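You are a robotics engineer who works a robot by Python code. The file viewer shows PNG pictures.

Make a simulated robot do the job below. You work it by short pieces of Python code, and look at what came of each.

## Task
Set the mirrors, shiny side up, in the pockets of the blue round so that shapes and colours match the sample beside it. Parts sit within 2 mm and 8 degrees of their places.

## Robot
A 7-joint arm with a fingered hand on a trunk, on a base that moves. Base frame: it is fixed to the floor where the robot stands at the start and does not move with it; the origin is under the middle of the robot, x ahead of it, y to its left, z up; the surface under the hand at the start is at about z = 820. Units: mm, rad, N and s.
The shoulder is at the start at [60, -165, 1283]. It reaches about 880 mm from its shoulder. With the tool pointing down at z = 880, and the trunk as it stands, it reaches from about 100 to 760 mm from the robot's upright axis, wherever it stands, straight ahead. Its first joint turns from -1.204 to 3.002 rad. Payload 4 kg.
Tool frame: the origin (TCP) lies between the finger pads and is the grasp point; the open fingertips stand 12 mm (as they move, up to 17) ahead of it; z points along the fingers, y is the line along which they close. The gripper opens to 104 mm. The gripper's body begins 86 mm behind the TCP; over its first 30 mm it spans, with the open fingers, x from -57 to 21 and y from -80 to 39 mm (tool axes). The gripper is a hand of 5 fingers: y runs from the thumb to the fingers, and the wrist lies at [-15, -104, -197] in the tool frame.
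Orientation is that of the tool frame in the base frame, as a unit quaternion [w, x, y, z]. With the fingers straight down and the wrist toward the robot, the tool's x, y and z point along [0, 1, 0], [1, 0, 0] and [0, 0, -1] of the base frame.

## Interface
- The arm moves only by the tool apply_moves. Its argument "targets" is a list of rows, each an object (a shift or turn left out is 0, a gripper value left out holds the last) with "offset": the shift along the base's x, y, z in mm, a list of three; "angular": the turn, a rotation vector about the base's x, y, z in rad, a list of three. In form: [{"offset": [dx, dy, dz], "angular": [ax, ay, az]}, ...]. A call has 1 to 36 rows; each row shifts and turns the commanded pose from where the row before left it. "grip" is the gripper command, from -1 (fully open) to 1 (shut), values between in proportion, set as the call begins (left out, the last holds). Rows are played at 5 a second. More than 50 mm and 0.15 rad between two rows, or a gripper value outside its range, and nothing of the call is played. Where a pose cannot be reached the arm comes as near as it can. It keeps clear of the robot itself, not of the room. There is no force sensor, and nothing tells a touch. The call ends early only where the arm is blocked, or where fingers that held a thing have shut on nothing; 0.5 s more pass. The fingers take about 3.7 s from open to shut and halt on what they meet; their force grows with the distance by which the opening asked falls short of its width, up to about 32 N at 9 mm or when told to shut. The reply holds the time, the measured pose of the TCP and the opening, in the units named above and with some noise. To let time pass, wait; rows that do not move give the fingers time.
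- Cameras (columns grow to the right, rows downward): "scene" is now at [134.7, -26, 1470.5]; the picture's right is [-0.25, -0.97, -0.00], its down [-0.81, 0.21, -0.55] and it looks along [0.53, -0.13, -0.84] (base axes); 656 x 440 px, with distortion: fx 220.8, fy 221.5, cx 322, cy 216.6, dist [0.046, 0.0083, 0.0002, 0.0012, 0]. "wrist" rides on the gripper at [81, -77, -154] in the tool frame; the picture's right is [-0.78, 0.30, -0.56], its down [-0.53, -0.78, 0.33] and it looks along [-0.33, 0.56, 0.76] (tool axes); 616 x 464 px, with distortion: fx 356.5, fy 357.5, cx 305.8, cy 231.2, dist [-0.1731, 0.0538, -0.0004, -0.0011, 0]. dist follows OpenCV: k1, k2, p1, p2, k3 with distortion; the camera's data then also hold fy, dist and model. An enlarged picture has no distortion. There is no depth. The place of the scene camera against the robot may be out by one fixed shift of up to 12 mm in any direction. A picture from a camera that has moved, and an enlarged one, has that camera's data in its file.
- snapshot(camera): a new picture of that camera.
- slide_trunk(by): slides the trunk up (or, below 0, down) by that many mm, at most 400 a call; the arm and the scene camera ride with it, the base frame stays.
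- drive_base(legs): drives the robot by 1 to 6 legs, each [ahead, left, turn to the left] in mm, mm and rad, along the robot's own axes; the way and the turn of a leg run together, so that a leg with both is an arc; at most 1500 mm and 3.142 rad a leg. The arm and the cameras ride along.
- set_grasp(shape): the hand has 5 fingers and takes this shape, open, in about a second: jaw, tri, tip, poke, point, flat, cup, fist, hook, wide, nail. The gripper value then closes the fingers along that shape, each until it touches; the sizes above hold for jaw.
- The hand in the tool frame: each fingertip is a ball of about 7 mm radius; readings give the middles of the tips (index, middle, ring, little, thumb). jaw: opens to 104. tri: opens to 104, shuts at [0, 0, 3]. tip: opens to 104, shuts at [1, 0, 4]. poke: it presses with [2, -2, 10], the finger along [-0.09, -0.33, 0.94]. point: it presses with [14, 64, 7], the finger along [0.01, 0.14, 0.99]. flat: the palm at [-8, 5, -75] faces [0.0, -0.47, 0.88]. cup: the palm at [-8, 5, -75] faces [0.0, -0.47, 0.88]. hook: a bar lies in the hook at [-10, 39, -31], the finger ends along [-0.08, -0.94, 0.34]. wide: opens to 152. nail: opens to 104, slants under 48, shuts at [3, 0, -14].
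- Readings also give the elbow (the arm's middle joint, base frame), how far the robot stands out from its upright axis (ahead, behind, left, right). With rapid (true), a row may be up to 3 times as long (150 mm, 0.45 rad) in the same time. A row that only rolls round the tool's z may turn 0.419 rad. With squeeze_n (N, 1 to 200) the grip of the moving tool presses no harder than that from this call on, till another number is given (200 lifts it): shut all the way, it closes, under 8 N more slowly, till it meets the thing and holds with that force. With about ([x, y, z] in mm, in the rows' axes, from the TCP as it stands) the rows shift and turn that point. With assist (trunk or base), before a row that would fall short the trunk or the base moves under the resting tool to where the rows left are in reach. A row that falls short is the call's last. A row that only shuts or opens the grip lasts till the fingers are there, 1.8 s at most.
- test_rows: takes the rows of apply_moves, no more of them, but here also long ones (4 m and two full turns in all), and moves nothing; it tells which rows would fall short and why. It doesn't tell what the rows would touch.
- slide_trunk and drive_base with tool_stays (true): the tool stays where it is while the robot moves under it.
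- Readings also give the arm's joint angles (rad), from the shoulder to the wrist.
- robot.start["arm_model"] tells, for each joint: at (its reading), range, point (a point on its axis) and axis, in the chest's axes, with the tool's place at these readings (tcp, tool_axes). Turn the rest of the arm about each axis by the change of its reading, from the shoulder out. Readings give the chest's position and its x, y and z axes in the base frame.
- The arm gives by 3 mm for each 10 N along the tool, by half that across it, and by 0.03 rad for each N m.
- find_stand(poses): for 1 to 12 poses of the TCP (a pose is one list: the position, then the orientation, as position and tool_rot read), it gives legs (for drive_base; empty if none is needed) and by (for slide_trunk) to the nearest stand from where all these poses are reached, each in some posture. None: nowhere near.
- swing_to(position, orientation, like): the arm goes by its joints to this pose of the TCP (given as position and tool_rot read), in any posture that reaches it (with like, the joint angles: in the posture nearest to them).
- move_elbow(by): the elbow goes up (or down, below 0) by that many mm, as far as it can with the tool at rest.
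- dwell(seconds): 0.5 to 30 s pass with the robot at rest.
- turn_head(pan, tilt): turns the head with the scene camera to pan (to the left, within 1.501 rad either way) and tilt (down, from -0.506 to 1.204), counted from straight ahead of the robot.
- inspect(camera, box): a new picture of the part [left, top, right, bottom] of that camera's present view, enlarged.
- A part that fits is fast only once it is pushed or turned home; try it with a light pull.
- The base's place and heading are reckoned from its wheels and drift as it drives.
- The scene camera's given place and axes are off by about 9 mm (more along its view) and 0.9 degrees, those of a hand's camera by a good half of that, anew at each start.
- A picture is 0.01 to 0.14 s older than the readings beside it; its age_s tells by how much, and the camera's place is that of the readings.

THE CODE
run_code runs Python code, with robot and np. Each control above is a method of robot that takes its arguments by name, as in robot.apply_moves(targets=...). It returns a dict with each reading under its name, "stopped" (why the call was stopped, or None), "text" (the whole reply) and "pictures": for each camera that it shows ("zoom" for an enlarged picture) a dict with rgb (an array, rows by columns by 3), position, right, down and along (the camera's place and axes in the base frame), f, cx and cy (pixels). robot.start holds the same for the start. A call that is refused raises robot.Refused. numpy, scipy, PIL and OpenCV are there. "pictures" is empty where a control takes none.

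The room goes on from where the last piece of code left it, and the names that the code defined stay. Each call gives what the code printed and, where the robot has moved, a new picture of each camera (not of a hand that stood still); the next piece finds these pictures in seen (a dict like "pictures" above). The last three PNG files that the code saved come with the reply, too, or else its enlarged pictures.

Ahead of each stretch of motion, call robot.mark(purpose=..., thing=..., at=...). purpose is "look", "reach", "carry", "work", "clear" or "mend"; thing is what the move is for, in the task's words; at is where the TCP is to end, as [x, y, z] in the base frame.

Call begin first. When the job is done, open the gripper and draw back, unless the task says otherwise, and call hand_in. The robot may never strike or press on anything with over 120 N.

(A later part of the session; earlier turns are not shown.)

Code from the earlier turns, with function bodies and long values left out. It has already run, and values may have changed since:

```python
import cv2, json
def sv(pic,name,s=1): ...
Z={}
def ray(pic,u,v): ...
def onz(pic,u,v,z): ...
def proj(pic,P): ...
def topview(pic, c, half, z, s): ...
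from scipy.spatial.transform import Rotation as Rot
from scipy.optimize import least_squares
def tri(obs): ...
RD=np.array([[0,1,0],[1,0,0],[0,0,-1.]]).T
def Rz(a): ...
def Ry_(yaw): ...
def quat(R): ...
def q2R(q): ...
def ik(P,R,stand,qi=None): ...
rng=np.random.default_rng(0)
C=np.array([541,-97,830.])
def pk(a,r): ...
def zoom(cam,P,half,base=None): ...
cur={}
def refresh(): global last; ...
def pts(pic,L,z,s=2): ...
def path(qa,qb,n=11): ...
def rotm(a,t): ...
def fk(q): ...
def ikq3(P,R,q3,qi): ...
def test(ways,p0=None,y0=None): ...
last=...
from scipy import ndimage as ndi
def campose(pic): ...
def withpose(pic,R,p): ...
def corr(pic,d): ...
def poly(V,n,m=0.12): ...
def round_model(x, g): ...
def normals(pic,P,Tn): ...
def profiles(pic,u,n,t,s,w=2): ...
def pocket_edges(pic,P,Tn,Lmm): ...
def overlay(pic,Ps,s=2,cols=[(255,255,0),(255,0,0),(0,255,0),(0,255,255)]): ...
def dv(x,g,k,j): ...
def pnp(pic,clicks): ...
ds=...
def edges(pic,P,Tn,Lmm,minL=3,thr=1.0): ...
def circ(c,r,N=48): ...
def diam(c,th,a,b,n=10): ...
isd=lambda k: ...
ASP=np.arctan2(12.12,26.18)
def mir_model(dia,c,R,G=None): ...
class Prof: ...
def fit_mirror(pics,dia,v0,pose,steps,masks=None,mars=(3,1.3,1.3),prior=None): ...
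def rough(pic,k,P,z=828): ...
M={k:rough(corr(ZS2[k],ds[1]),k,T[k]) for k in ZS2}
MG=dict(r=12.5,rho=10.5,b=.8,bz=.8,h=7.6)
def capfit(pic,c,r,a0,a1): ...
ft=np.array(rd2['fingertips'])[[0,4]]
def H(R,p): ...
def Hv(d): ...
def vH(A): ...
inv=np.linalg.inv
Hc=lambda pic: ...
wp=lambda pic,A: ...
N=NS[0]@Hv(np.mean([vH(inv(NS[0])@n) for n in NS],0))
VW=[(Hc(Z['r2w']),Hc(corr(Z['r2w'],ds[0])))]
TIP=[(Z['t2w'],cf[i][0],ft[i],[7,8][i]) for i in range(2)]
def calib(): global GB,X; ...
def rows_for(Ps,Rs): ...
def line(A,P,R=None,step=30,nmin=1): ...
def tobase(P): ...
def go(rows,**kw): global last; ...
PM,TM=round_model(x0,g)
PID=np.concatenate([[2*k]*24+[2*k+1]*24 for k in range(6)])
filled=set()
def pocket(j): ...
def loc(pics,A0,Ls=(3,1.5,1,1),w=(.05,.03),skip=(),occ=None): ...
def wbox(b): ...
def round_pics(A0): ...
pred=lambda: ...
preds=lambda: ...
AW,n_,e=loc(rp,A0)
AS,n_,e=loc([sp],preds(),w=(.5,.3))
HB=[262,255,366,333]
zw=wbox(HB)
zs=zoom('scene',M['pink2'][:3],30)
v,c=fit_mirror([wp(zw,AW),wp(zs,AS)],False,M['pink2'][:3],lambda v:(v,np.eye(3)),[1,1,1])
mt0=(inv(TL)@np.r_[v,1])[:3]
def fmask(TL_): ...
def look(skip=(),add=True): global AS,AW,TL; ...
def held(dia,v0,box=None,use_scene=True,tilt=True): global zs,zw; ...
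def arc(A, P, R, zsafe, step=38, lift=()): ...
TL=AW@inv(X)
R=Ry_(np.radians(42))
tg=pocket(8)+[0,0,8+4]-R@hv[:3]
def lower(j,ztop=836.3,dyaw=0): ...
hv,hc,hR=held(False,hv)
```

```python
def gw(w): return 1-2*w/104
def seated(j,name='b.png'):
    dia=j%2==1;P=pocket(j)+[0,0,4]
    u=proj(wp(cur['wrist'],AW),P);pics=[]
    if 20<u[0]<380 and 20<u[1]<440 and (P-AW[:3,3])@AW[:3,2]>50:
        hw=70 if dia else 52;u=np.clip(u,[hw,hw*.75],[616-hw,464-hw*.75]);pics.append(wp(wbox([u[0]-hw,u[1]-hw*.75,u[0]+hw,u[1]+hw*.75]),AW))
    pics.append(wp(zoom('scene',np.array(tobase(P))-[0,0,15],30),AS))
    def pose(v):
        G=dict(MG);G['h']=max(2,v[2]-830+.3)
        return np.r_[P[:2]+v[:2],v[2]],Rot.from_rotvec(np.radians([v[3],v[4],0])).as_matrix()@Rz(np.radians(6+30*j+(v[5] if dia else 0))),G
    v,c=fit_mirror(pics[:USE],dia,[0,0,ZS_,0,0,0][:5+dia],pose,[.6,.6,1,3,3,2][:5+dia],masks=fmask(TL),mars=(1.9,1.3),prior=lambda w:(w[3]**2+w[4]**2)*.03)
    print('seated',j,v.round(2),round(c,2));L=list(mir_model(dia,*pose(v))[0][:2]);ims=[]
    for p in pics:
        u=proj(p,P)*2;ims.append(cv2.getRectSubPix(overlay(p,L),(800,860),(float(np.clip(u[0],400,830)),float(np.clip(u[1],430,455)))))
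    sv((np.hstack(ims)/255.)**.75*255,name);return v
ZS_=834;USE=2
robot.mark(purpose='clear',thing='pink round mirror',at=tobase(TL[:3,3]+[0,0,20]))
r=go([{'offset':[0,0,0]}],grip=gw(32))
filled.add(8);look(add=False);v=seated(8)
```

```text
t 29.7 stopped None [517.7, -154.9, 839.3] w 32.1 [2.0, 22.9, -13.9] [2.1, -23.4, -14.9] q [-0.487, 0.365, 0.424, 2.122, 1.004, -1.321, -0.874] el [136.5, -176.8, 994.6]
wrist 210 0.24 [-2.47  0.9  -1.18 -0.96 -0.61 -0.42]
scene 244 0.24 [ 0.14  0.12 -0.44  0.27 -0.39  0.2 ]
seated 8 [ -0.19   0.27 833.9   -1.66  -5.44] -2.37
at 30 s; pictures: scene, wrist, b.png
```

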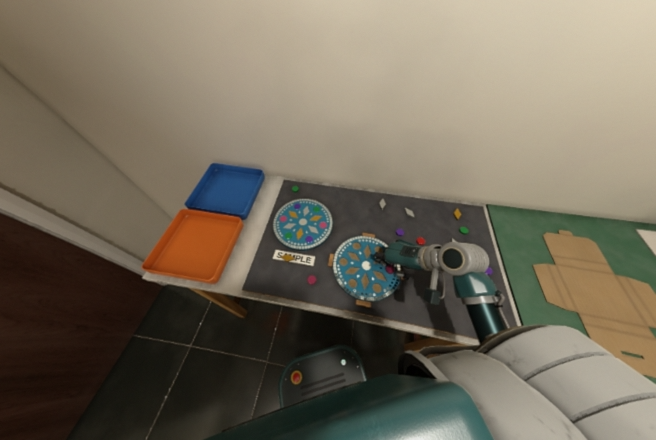

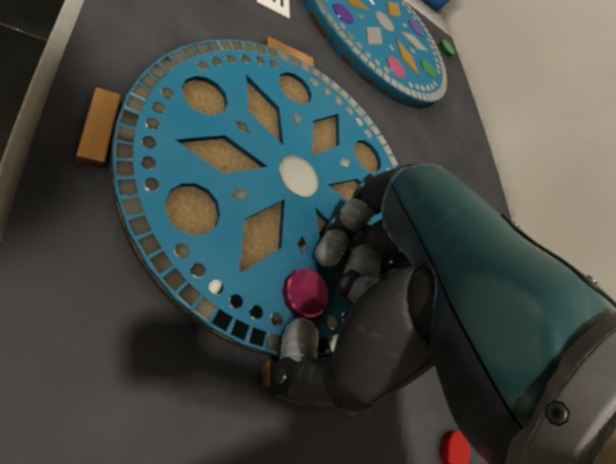

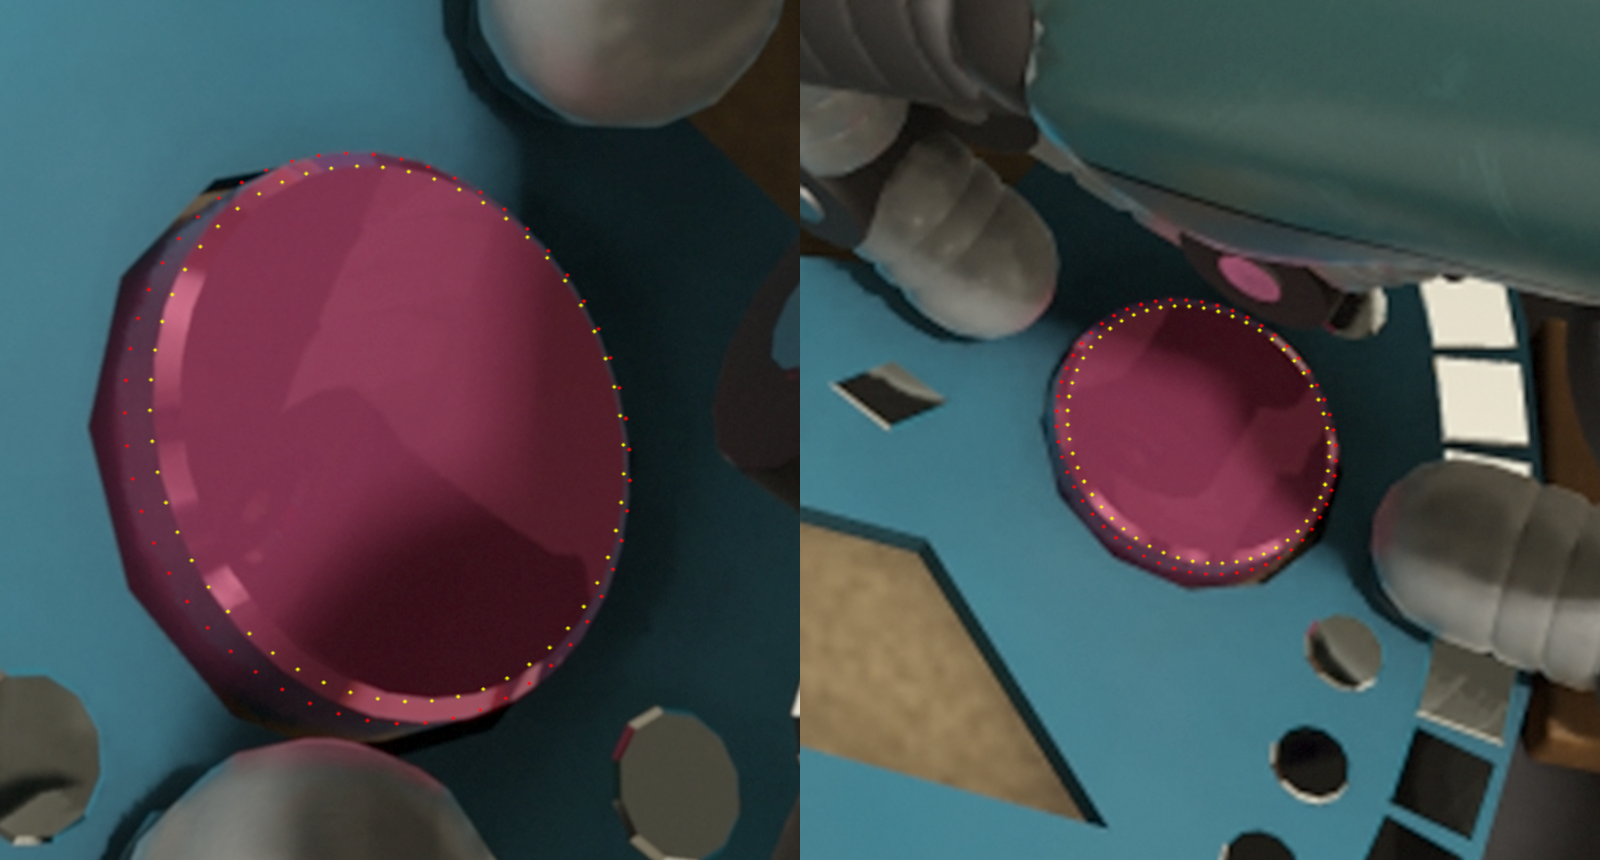

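```python
pw=corr(Z['r2w'],ds[0]);top=onz(pw,498/2,366/2,830)
print([(h,(proj(pw,top-[0,0,h])*2).round()) for h in (2.5,3,3.5,4)],'floor corner seen at about (498,380)')
def seated(j,name='b.png',use=2):
    dia=j%2==1;P=pocket(j)+[0,0,5]
    u=proj(wp(cur['wrist'],AW),P);pics=[]
    if 20<u[0]<380 and 20<u[1]<440 and (P-AW[:3,3])@AW[:3,2]>50:
        hw=70 if dia else 52;u=np.clip(u,[hw,hw*.75],[616-hw,464-hw*.75]);pics.append(wp(wbox([u[0]-hw,u[1]-hw*.75,u[0]+hw,u[1]+hw*.75]),AW))
    pics.append(wp(zoom('scene',np.array(tobase(P))-[0,0,15],30),AS))
    def pose(v):
        G=dict(MG);G['h']=max(2,v[2]-830+.8)
        return np.r_[P[:2]+v[:2],v[2]],Rot.from_rotvec(np.radians([v[3],v[4],0])).as_matrix()@Rz(np.radians(6+30*j+(v[5] if dia else 0))),G
    o=[fit_mirror(pics[:use],dia,[dx,dy,z,0,0,0][:5+dia],pose,[.6,.6,.6,2,2,2][:5+dia],masks=fmask(TL),mars=(1.3,1.3),prior=lambda w:(w[3]**2+w[4]**2)*.3) for dx,dy,z in[(0,0,835),(.3,.3,835),(-.3,-.3,835),(0,0,836.5)]]
    v,c=min(o,key=lambda x:x[1])
    print('seated',j,v.round(2),round(c,2));L=list(mir_model(dia,*pose(v))[0][:2]);ims=[]
    for p in pics:
        u=proj(p,P)*2;ims.append(cv2.getRectSubPix(overlay(p,L),(800,860),(float(np.clip(u[0],400,830)),float(np.clip(u[1],430,455)))))
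    sv((np.hstack(ims)/255.)**.75*255,name,.75);return v
v=seated(8)
v_,e=calib();print(v_.round(1));TL=AW@inv(X)
PIN=np.array([2.8,-0.5,-12.9]);ZM=828.3;GA=90-np.degrees(ASP)
def pick_pose(k,yaw,dz=0):
    R=Ry_(np.radians(yaw));return np.r_[M[k][:2],ZM+dz]-R@PIN,R
def check(rows):
    t=robot.test_rows(targets=rows)['text'].split('\nfingertips')[0]
    if not t.startswith('every row'): raise Exception(t)
def approach(k,yaw,name,dz=18,zsafe=875,**kw):
    P,R=pick_pose(k,yaw,dz);rows=arc(TL,P,R,zsafe,lift=(6,10));check(rows+[{'offset':[0,0,-dz]}])
    robot.mark(purpose='reach',thing=name,at=tobase(P-[0,0,dz]));return go(rows,**kw)
def measure(k):
    global zw,TL,AW
    n_=look();dia=isd(k);u=proj(wp(cur['wrist'],AW),M[k][:3]);hw=66 if dia else 52
    zw=wp(wbox([u[0]-hw,u[1]-hw*.75,u[0]+hw,u[1]+hw*.75]),AW)
    zs=wp(zoom('scene',np.array(tobase(M[k][:3]))-[0,0,15],30),AS)
    pose=lambda v:(v[:3],Rz(np.radians(v[3]*dia)))
    o=[fit_mirror([zw],dia,M[k]+[dx,dy,0,0],pose,[1,1,1,2],masks=fmask(TL),mars=m,prior=lambda w:((w[2]-ZM)/.5)**2) for dx,dy,m in[(0,0,(3,1.3,1.3)),(0,0,(1.3,1.3)),(.8,0,(1.3,1.3)),(-.8,0,(1.3,1.3)),(0,.8,(1.3,1.3)),(0,-.8,(1.3,1.3))]]
    v,c=min(o,key=lambda x:x[1]);print(k,'was',M[k].round(2),'now',v.round(2),round(c,2),'pinch',(TL@np.r_[PIN,1])[:3].round(2),'yaw %.2f'%np.degrees(np.arctan2(TL[1,1],TL[0,1])))
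    L=list(mir_model(dia,*pose(v))[0]);ims=[]
    for p in (zw,zs):
        u=proj(p,v[:3])*2;ims.append(cv2.getRectSubPix(overlay(p,L),(800,860),(float(np.clip(u[0],400,830)),float(np.clip(u[1],430,455)))))
    sv((np.hstack(ims)/255.)**.75*255,'c.png',.75);return v
if abs(v[2]-835)<.6:
    r=approach('gold3',M['gold3'][3]+GA,'gold diamond mirror');mv=measure('gold3')
```

```text
[(2.5, array([497., 375.])), (3, array([496., 377.])), (3.5, array([496., 378.])), (4, array([496., 380.]))] floor corner seen at about (498,380)
seated 8 [  0.2    0.19 834.21  -0.78  -0.91] -2.47
[ -3.3  -7.9 -15.1  -0.1  -0.2  11.3   2.5  -1.5  -2.    1.2  -5.9  -8.5]
at 30 s; pictures: b.png
```

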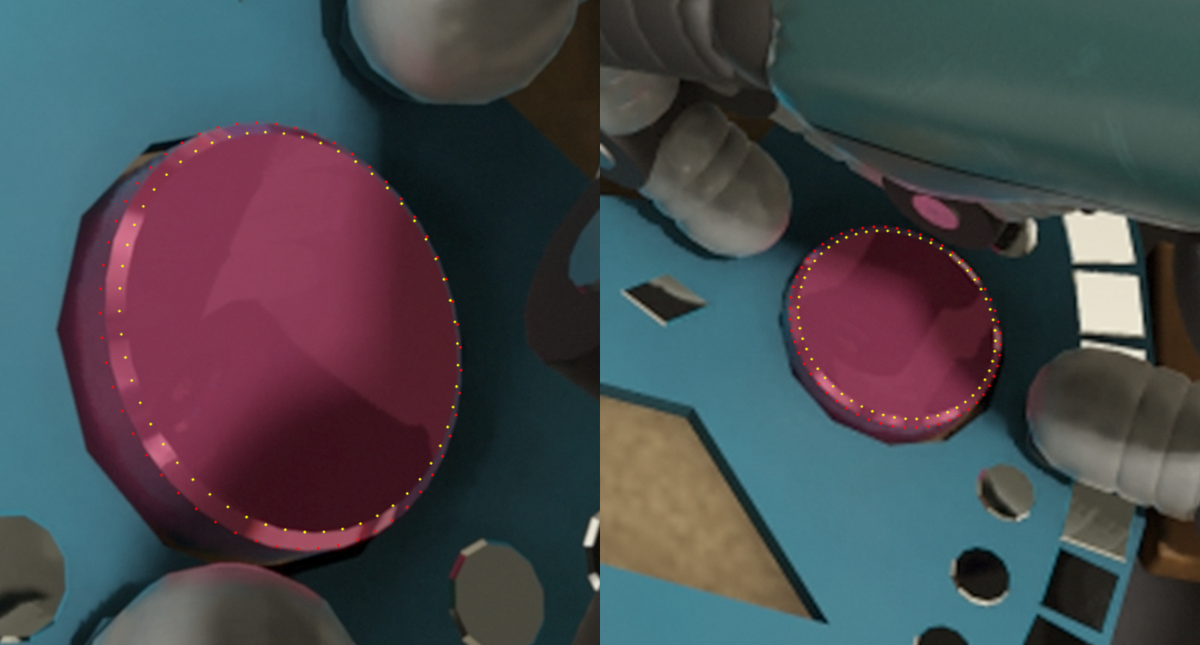

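```python
def calib():
    global GB,X
    def f(v):
        G_=H(np.eye(3),C)@Hv(v[:6])@H(np.eye(3),-C);X_=N@Hv(v[6:]);o=[v[3:5]/2,[(v[5]-12.7)/9],v[6:9]/3.5,v[9:]/5]
        for a,b in VW:
            e=vH(inv(G_@a@inv(N))@b@inv(X_));o.append(e/[.8,.8,.8,2.5,2.5,2.5])
        for pic,c,t,rr in TIP:
            p=wp(pic,X_);o.append((proj(p,t)-c[:2])/pic['f']*170/.2)
        o.append(((VW[0][1]@inv(X_)@np.r_[ft.mean(0),1])[:3]-[446.84,-282.36,938.73])/.1)
        return np.concatenate(o)
    s=least_squares(f,np.zeros(12));v=s.x;GB=H(np.eye(3),C)@Hv(v[:6])@H(np.eye(3),-C);X=N@Hv(v[6:]);return v,s.fun
def seated(j,name='b.png',use=2):
    dia=j%2==1;P=pocket(j)+[0,0,4]
    u=proj(wp(cur['wrist'],AW),P);pics=[]
    if 20<u[0]<380 and 20<u[1]<440 and (P-AW[:3,3])@AW[:3,2]>50:
        hw=70 if dia else 52;u=np.clip(u,[hw,hw*.75],[616-hw,464-hw*.75]);pics.append(wp(wbox([u[0]-hw,u[1]-hw*.75,u[0]+hw,u[1]+hw*.75]),AW))
    pics.append(wp(zoom('scene',np.array(tobase(P))-[0,0,15],30),AS))
    def pose(v):
        G=dict(MG);G['h']=max(2,v[2]-830+.8)
        return np.r_[P[:2]+v[:2],v[2]],Rot.from_rotvec(np.radians([v[3],v[4],0])).as_matrix()@Rz(np.radians(6+30*j+(v[5] if dia else 0))),G
    o=[fit_mirror(pics[:use],dia,[dx,dy,z,0,0,0][:5+dia],pose,[.6,.6,.6,2,2,2][:5+dia],masks=fmask(TL),mars=(1.3,1.3),prior=lambda w:(w[3]**2+w[4]**2)*.3) for dx,dy,z in[(0,0,834),(.3,.3,834),(-.3,-.3,834),(0,0,836)]]
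    v,c=min(o,key=lambda x:x[1])
    print('seated',j,v.round(2),round(c,2));L=list(mir_model(dia,*pose(v))[0][:2]);ims=[]
    for p in pics:
        u=proj(p,P)*2;ims.append(cv2.getRectSubPix(overlay(p,L),(800,860),(float(np.clip(u[0],400,830)),float(np.clip(u[1],430,455)))))
    sv((np.hstack(ims)/255.)**.75*255,name,.75);return v
v_,e=calib();print(v_.round(1));TL=AW@inv(X)
r=approach('gold3',M['gold3'][3]+GA,'gold diamond mirror');mv=measure('gold3')
```

```text
[ -3.6  -7.9 -15.3  -0.3   0.3  13.2   2.3  -1.7  -2.1   0.6  -4.9  -6.8]
t 33.2 stopped None [330.0, -319.9, 849.6] w 32.1 [2.0, 22.9, -13.9] [2.1, -23.4, -14.9] q [-0.876, 0.318, 1.009, 1.902, 1.497, -1.445, -1.459] el [25.3, -172.4, 1070.2]
wrist 182 0.16 [ 0.08  0.15 -0.18  1.52  0.63 -1.56]
scene 264 0.02 [ 0.09 -0.31  0.21 -0.33 -0.16  0.17]
gold3 was [ 326.67 -328.15  828.2   -25.02] now [ 326.4  -328.04  828.58  -25.17] -3.19 pinch [ 327.24 -328.55  846.93] yaw 40.21
at 33 s; pictures: scene, wrist, c.png
```

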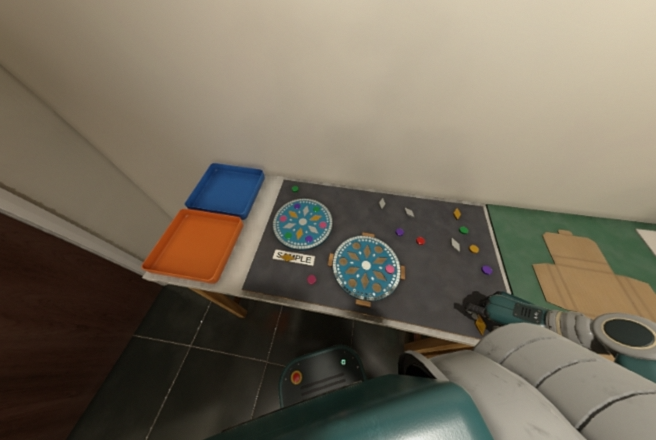

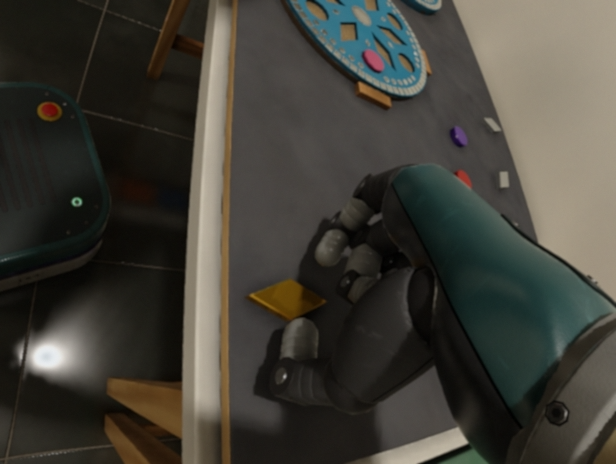

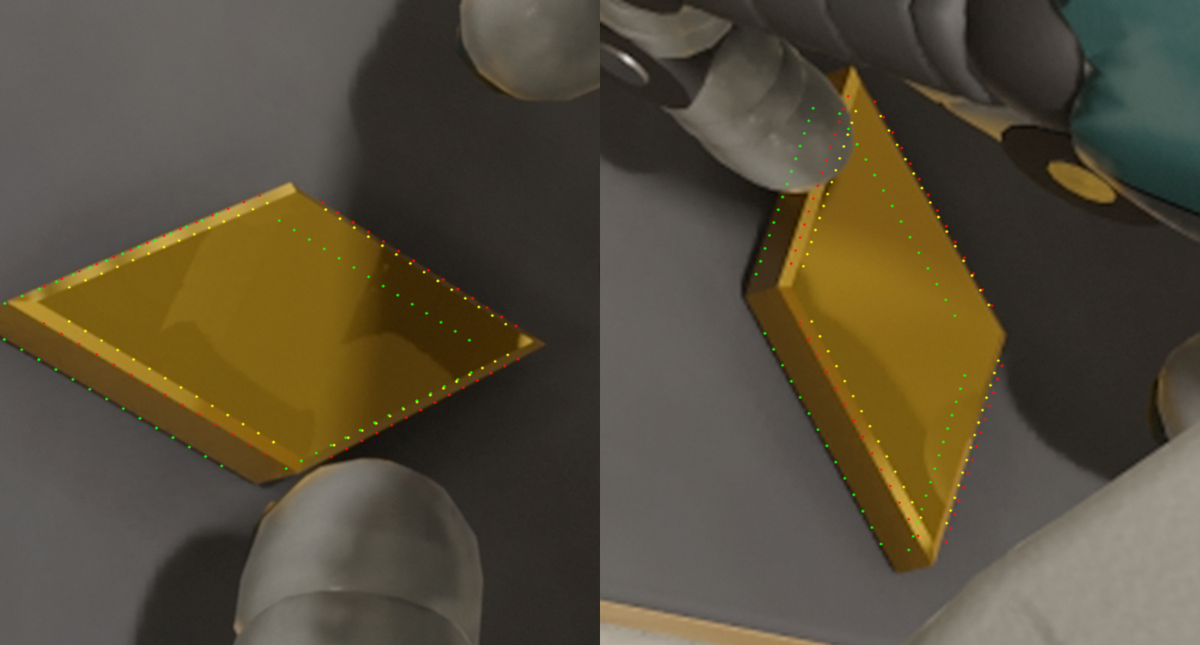

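```python
def yawof(A): return np.degrees(np.arctan2(A[1,1],A[0,1]))
def grasp(k,mv,use_scene=True):
    global hv,hc,hR
    tg=np.r_[mv[:2],(mv[2]+ZM)/2]-TL[:3,:3]@PIN
    go(line(TL,tg,step=10));go([{'offset':[0,0,0]}],grip=1,squeeze_n=5)
    look(add=False);m=(inv(TL)@np.r_[mv[:3],1])[:3];m[1]=-.7
    hv,hc,hR=held(isd(k),np.r_[m,0,0,mv[3]-yawof(TL)][:5+isd(k)],use_scene=use_scene)
grasp('gold3',mv)
```

```text
t 34.3 stopped None [328.1, -318.4, 831.0] w 32.1 [2.0, 22.9, -13.9] [2.1, -23.4, -14.9] q [-0.859, 0.307, 0.976, 1.862, 1.475, -1.422, -1.496] el [33.9, -168.2, 1068.4]
t 35.8 stopped None [329.0, -319.1, 830.9] w 15.0 [2.9, 15.6, -13.7] [2.3, -16.9, -14.8] q [-0.859, 0.309, 0.977, 1.864, 1.477, -1.422, -1.494] el [32.0, -168.3, 1066.0]
wrist 143 0.14 [-1.39  0.96  1.34 -0.67  0.32  0.75]
scene 264 0.0 [ 0.11 -0.34  0.22 -0.38 -0.2   0.16]
held [  2.53  -1.02 -12.5   -0.34   0.49 -65.18] -2.91 world [ 326.08 -328.37  828.2 ] normal [-0.002 -0.007  1.   ] angle -24.97
at 36 s; pictures: scene, wrist, a.png
```

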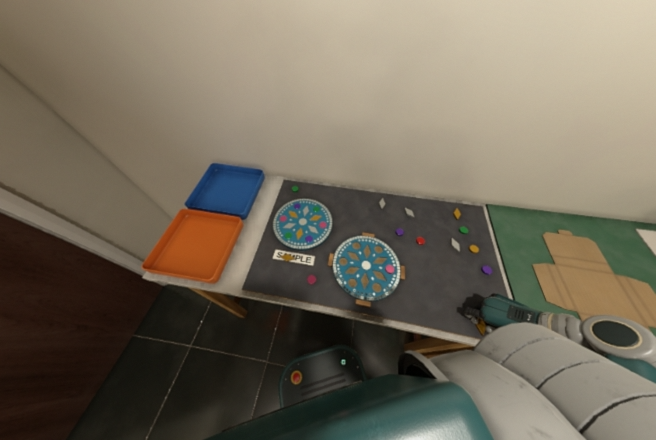

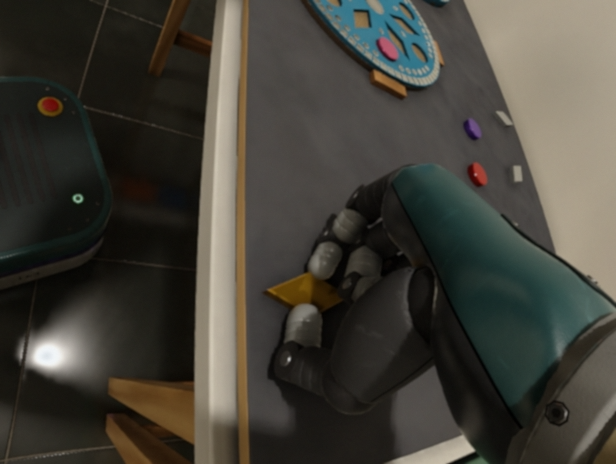

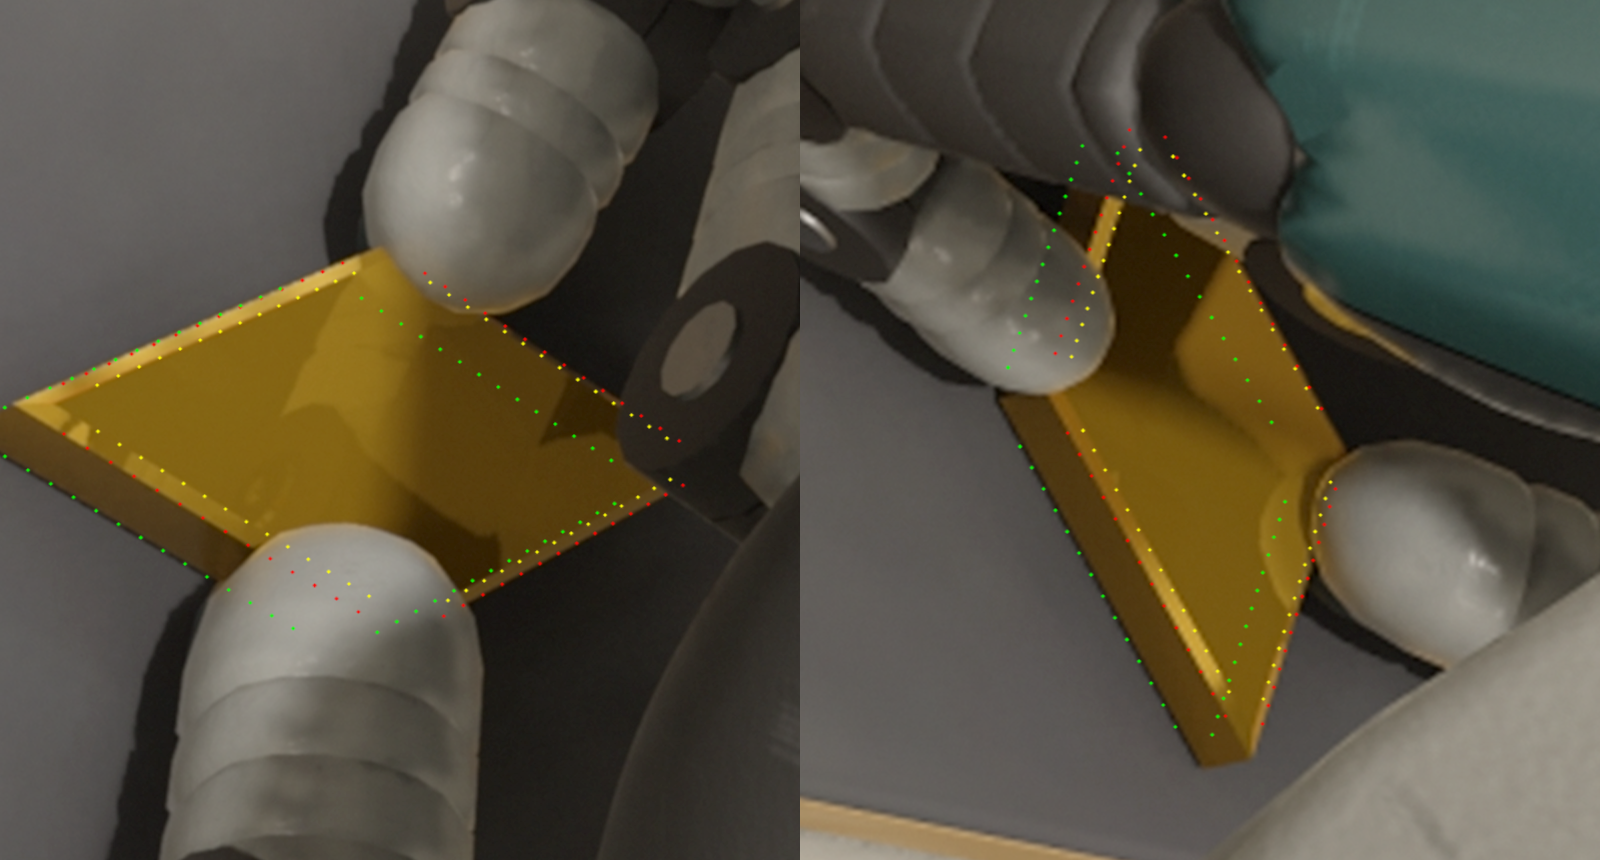

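```python
def carry(j,yaw,name,zsafe=865,use_scene=True):
    global hv,hc,hR
    if j%2: y=6+30*j-hv[5];yaw=y+180*np.round((yaw-y)/180)
    R=Ry_(np.radians(yaw));tg=pocket(j)+[0,0,12.5]-R@hv[:3]
    rows=arc(TL,tg,R,zsafe,lift=(5,8,8));check(rows+[{'offset':[0,0,-7]}])
    robot.mark(purpose='carry',thing=name,at=tobase(tg-[0,0,6]));go(rows)
    look(skip=[j]);hv,hc,hR=held(j%2==1,hv,use_scene=use_scene);rep(j)
def dang(j): return ((6+30*j-np.degrees(np.arctan2(hR[1,0],hR[0,0])))+90)%180-90 if j%2 else 0
def rep(j): print('to pocket',(pocket(j)-hc).round(2),'turn %.2f'%dang(j))
carry(5,41,'gold diamond mirror')
```

```text
t 39.8 stopped None [504.5, -70.3, 844.5] w 14.1 [3.0, 14.2, -11.4] [3.4, -17.0, -14.2] q [-0.518, 0.236, 0.248, 2.292, 0.763, -1.319, -0.733] el [119.8, -133.1, 987.0]
wrist 84 0.24 [-0.52  1.51  0.56  0.88  0.15  1.53]
scene 145 0.23 [-0.1   0.38 -0.53  0.72 -0.04  0.16]
held [  3.28  -1.86 -12.15  -5.57  -1.89 -64.89] -2.55 world [496.55 -77.62 842.64] normal [-0.094 -0.042  0.995] angle -23.87
to pocket [  1.49  -0.26 -12.64] turn -0.13
at 40 s; pictures: scene, wrist, a.png
```

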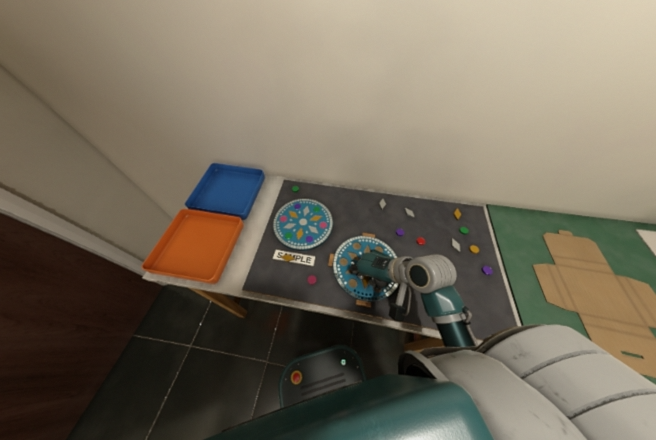

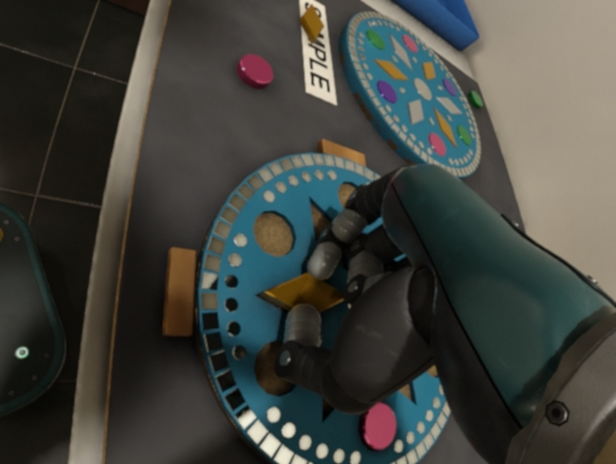

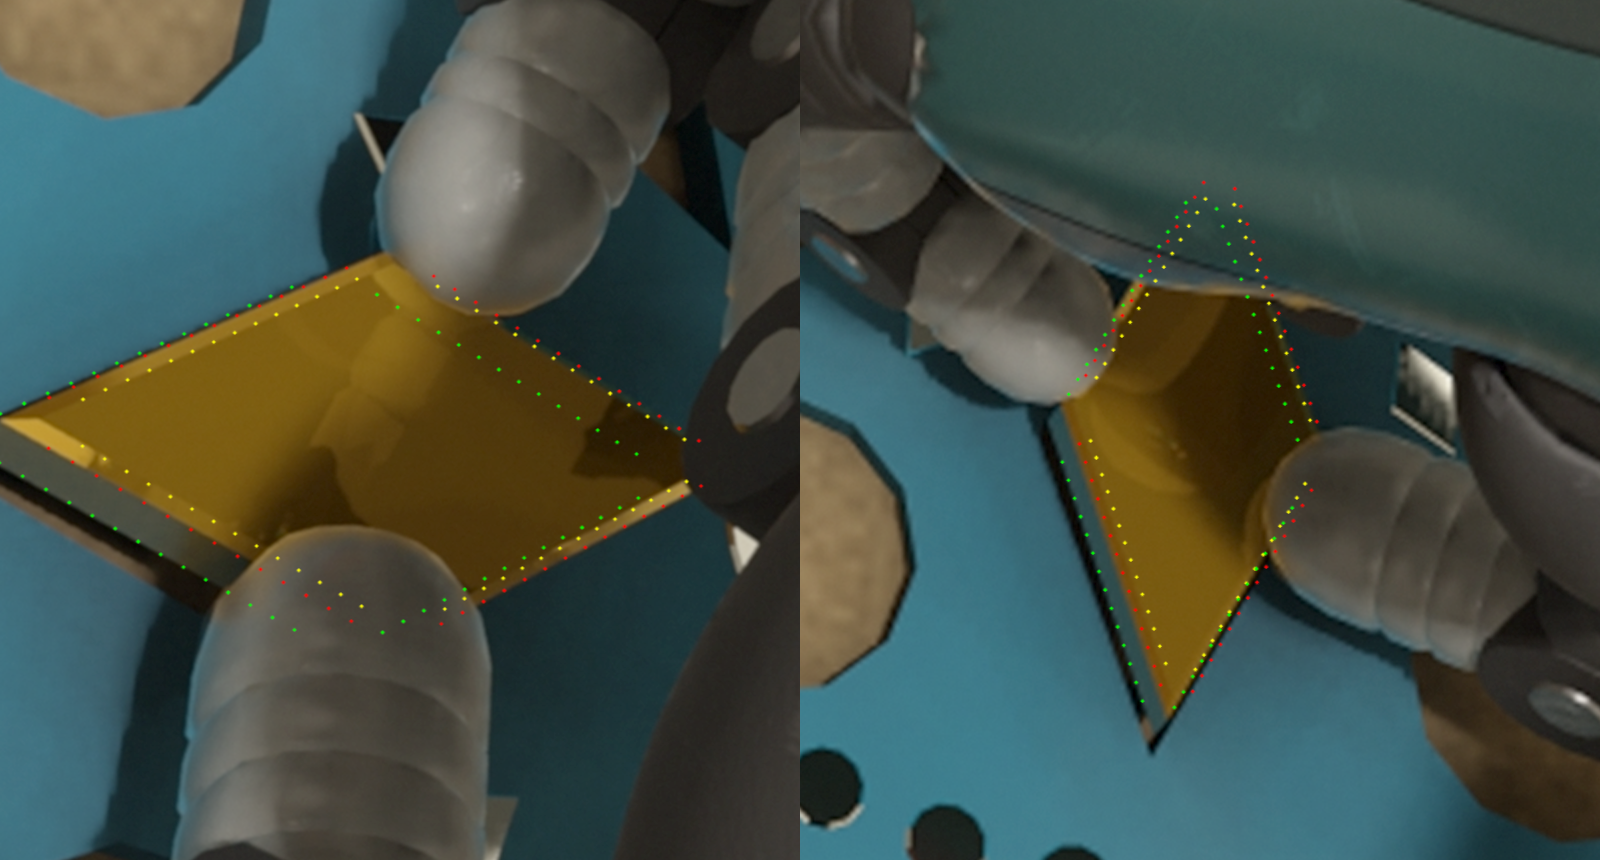

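```python
sv((zw['rgb']/255.)**.7*255,'b.png',2);sv((zs['rgb']/255.)**.7*255,'c.png',2)
print(last['fingertips'])
def pose_h(v,dia=True):
    return (TL@np.r_[v[:3],1])[:3],TL[:3,:3]@Rot.from_rotvec(np.radians([v[3],v[4],0])).as_matrix()@RD.T@Rz(np.radians(v[5] if dia else 0))
def cmask(pic,L,silver=False):
    # keep outline points whose inside has the mirror's colour
    c=L[0].mean(0);Pi=L[0]+(c-L[0])*.12;u=proj(pic,np.vstack([Pi,c]));im=cv2.blur(np.asarray(pic['rgb']).astype(np.float32),(3,3))
    col=np.stack([ndi.map_coordinates(im[...,k],[u[:,1],u[:,0]],order=1) for k in range(3)],-1)+3;ch=col/col.sum(1,keepdims=True)
    return np.linalg.norm(ch[:-1]-ch[-1],axis=1)<.1
both=lambda p,L:fmask(TL)(p,L)&cmask(p,L)
for i in range(8):
    v0=np.array([3,-1.4,-12.3,0,0,-65])+rng.normal(size=6)*[.3,.3,.3,3,3,.5]
    v,c=fit_mirror([wp(zw,AW),wp(zs,AS)],True,v0,pose_h,[1,1,1,4,4,3],masks=both,mars=(1.3,1.3,1.3));print(v.round(2),round(c,3),pose_h(v)[0].round(2))
```

```text
[[3.0, 14.2, -11.4], [-9.3, -3.0, -57.7], [-25.3, -4.7, -64.3], [-36.2, -5.8, -68.5], [3.4, -17.0, -14.2]]
[  2.9   -1.37 -12.82   0.57   1.59 -65.28] -2.384 [497.17 -77.59 843.31]
[  2.83  -1.38 -11.26  -5.72  -2.47 -65.14] -2.48 [497.21 -77.64 841.75]
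[  2.83  -1.38 -11.26  -5.72  -2.47 -65.14] -2.481 [497.21 -77.64 841.75]
[  3.07  -1.38 -11.46   1.13  -6.46 -65.56] -2.429 [497.05 -77.46 841.95]
[  2.83  -1.38 -11.26  -5.72  -2.46 -65.14] -2.481 [497.21 -77.64 841.75]
[  3.46  -2.06 -11.27  -9.48  -5.11 -64.71] -2.439 [496.28 -77.62 841.76]
[  3.29  -1.86 -12.18  -5.48  -1.86 -64.9 ] -2.556 [496.54 -77.62 842.67]
[  3.29  -1.87 -12.18  -5.5   -1.89 -64.89] -2.551 [496.54 -77.62 842.66]
at 40 s; pictures: b.png, c.png
```

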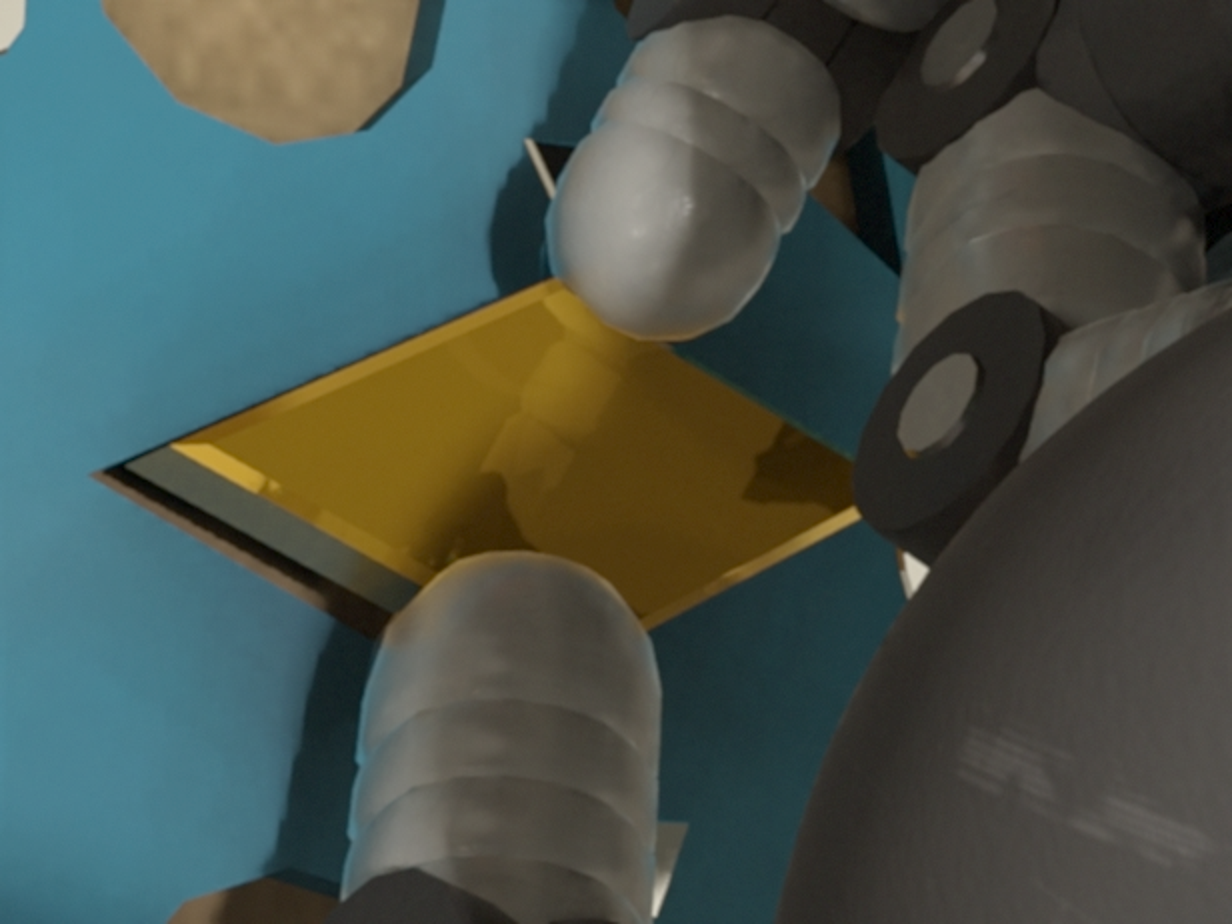

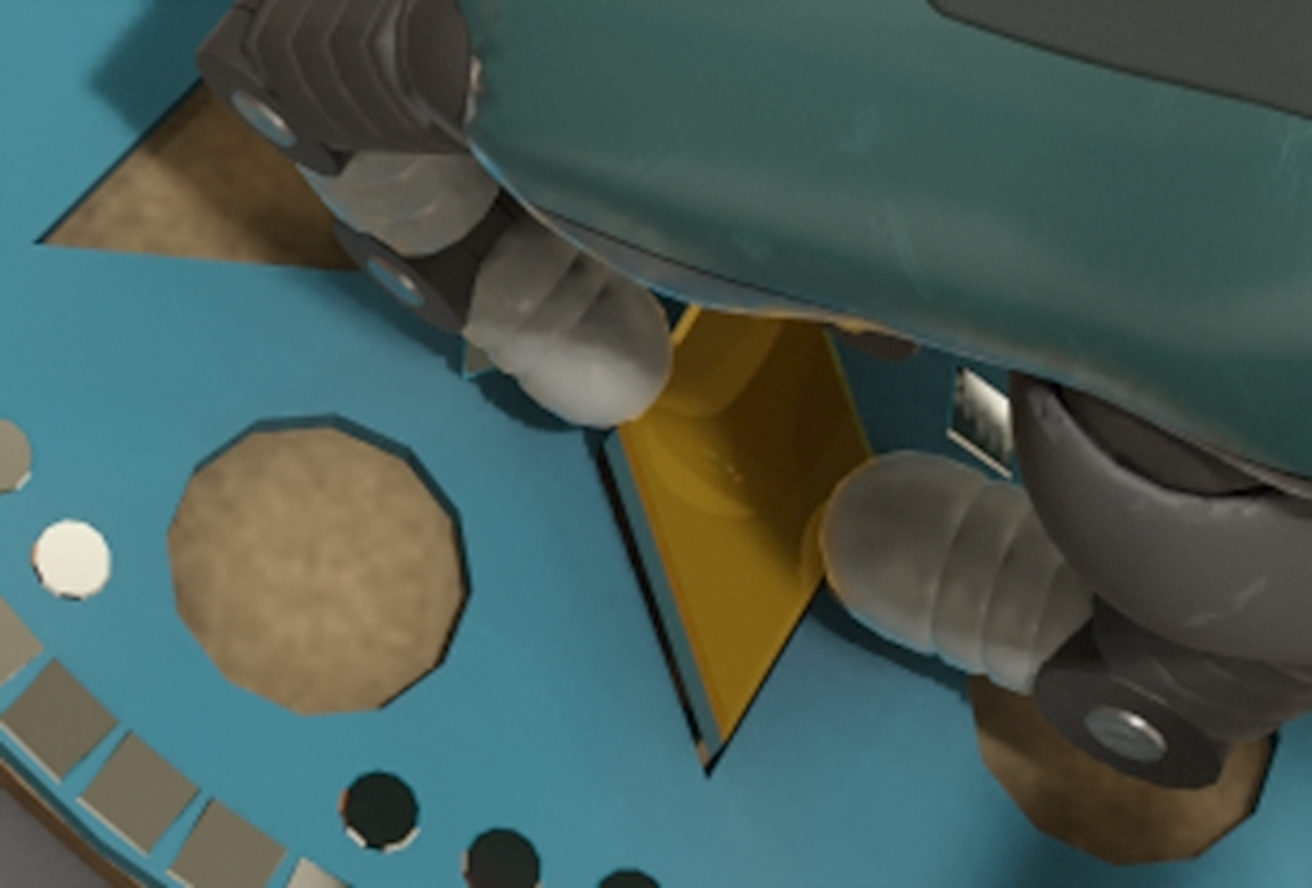

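```python
def lower(j,extra=.1):
    ftp=np.array(last['fingertips']);zb=min((TL@np.r_[ftp[0],1])[2]-7,(TL@np.r_[ftp[4],1])[2]-8)
    dz=min(zb-830+extra,hc[2]-834.3);b=hc-6*hR[:,2];d=GB[:3,:3].T@np.r_[(pocket(j)-b)[:2],-dz];print('lower by',d.round(2))
    rows=[{'offset':[float(d[0]*a),float(d[1]*a),float(d[2]*b_)],'angular':[0,0,float(np.radians(dang(j))*a)]} for a,b_ in[(1,.25),(0,.45),(0,.3)]]
    return go(rows)
def fixed_check(j):
    # mirror pose from the hand's place, with the grip as last measured
    cc,R=pose_h(hv,j%2==1);print('underside off by',(cc-6*R[:,2]-pocket(j)).round(2),'top z %.2f'%cc[2],'angle %.2f'%np.degrees(np.arctan2(R[1,0],R[0,0])))
    a=wbox([245,240,385,345] if j%2 else HB);b=zoom('scene',np.array(tobase(cc))-[0,0,15],30);L=list(mir_model(j%2==1,cc,R)[0][:2])+[PM[PID==j]];ims=[]
    for p in (wp(a,AW),wp(b,AS)):
        u=proj(p,cc)*2;ims.append(cv2.getRectSubPix(overlay(p,L),(900,860),(float(np.clip(u[0],450,780)),float(np.clip(u[1],430,455)))))
    sv((np.hstack(ims)/255.)**.75*255,'a.png',.8)
r=lower(5);look(skip=[5],add=False);fixed_check(5)
```

```text
lower by [ 0.92 -0.52 -5.  ]
t 40.9 stopped None [505.4, -71.7, 842.5] w 14.1 [3.0, 14.2, -11.4] [3.4, -17.0, -14.2] q [-0.522, 0.236, 0.246, 2.278, 0.764, -1.306, -0.744] el [120.7, -132.4, 990.2]
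wrist 81 0.05 [ 0.7  -0.39  0.67 -1.12  0.55 -0.25]
scene 150 0.12 [ 0.    0.29 -0.58  0.67 -0.1   0.48]
underside off by [-1.04 -0.45  1.75] top z 837.72 angle -23.82
at 41 s; pictures: scene, wrist, a.png
```

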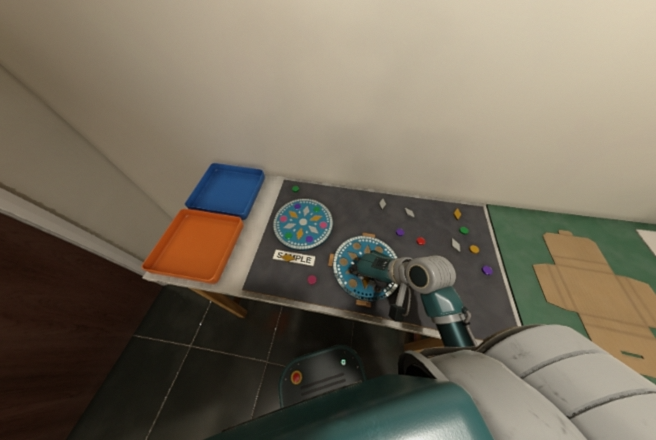

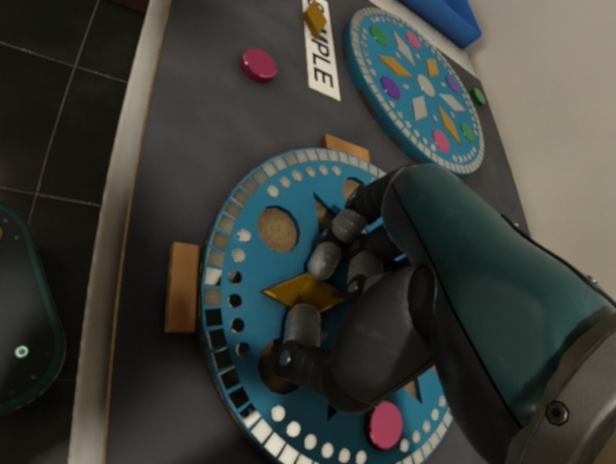

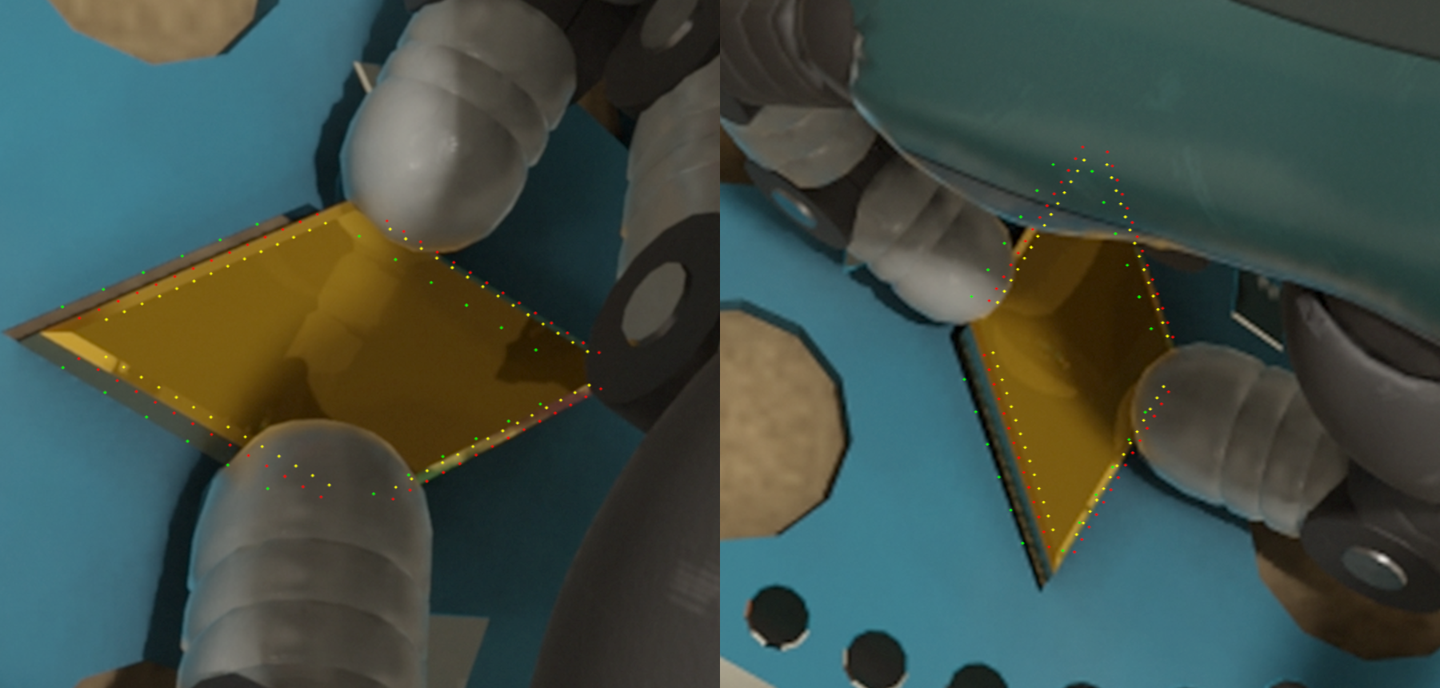

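```python
r=go([{'offset':[1.05,0.5,0]}]);look(skip=[5],add=False);fixed_check(5)
```

```text
t 41.4 stopped None [504.9, -71.3, 841.5] w 14.4 [3.0, 14.2, -11.4] [3.4, -17.0, -14.2] q [-0.517, 0.236, 0.243, 2.274, 0.759, -1.307, -0.74] el [118.6, -134.4, 987.1]
wrist 82 0.02 [ 0.52 -0.37 -0.24  0.23  0.28 -1.17]
scene 144 0.01 [ 0.1   0.46 -0.76  0.37 -0.46 -0.69]
underside off by [0.07 0.18 1.31] top z 837.28 angle -23.79
at 41 s; pictures: scene, wrist, a.png
```

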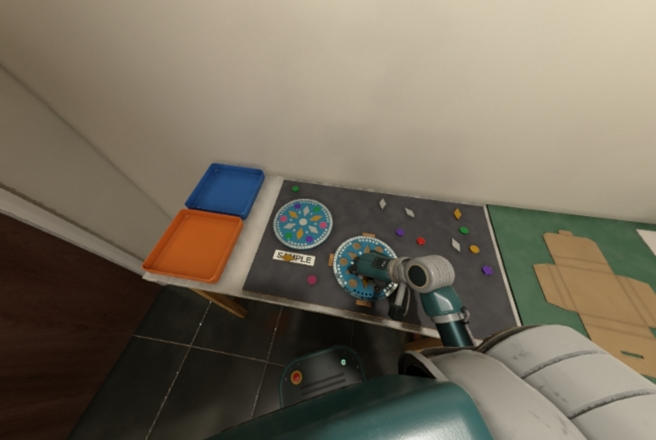

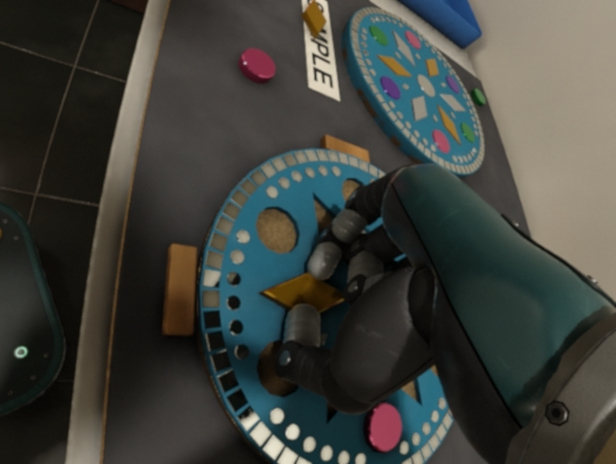

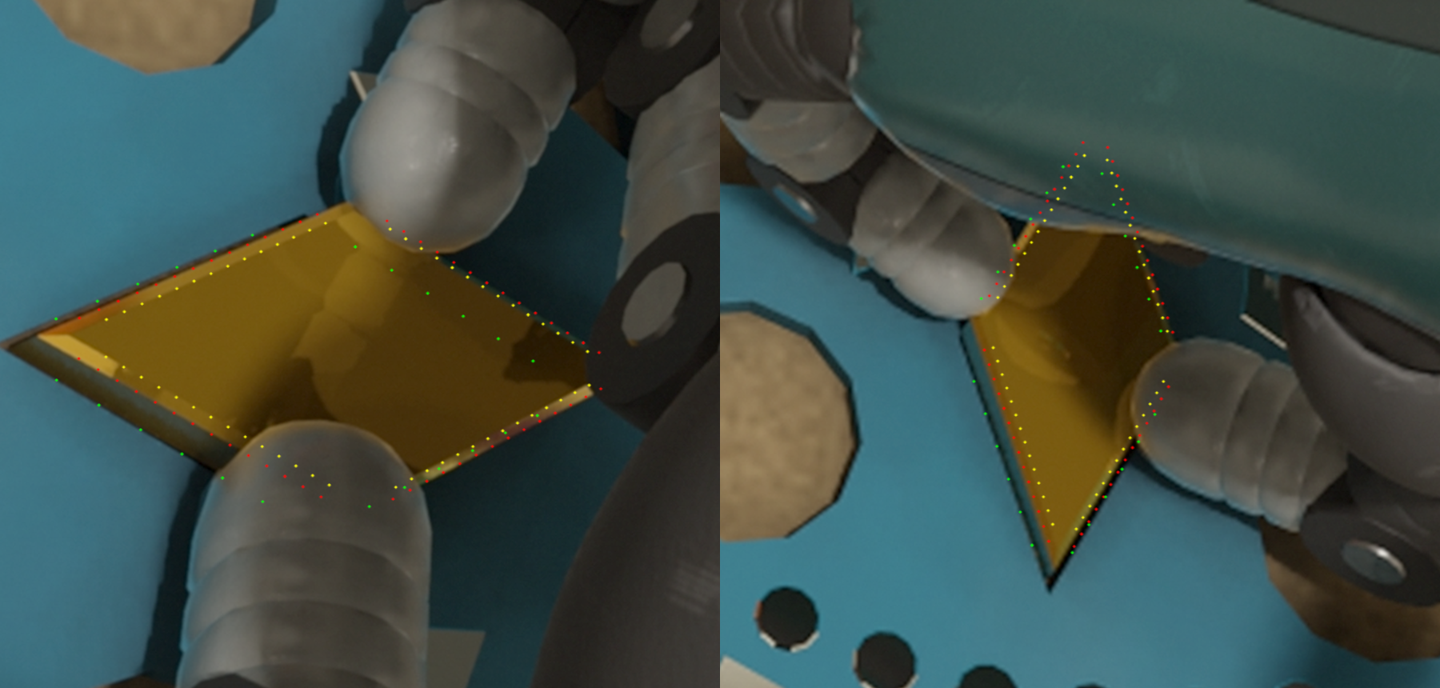

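```python
def release(j,w,name,use=2):
    robot.mark(purpose='clear',thing=name,at=tobase(TL[:3,3]+[0,0,16]))
    go([{'offset':[0,0,0]}],grip=gw(w));filled.add(j);look(add=False);return seated(j,use=use)
v=release(5,32,'gold diamond mirror')
```

```text
t 42.9 stopped None [505.3, -71.3, 841.7] w 32.7 [2.1, 23.7, -14.3] [1.5, -23.9, -15.0] q [-0.517, 0.236, 0.243, 2.276, 0.761, -1.307, -0.74] el [118.6, -134.4, 987.1]
wrist 74 0.17 [ 0.54 -0.35 -0.2  -0.05  0.13 -1.31]
scene 144 0.24 [ 0.26  0.51 -0.71  0.58 -0.52 -0.47]
seated 5 [ -0.74  -0.35 835.16   5.31  -4.18  -0.25] -2.42
at 43 s; pictures: scene, wrist, b.png
```

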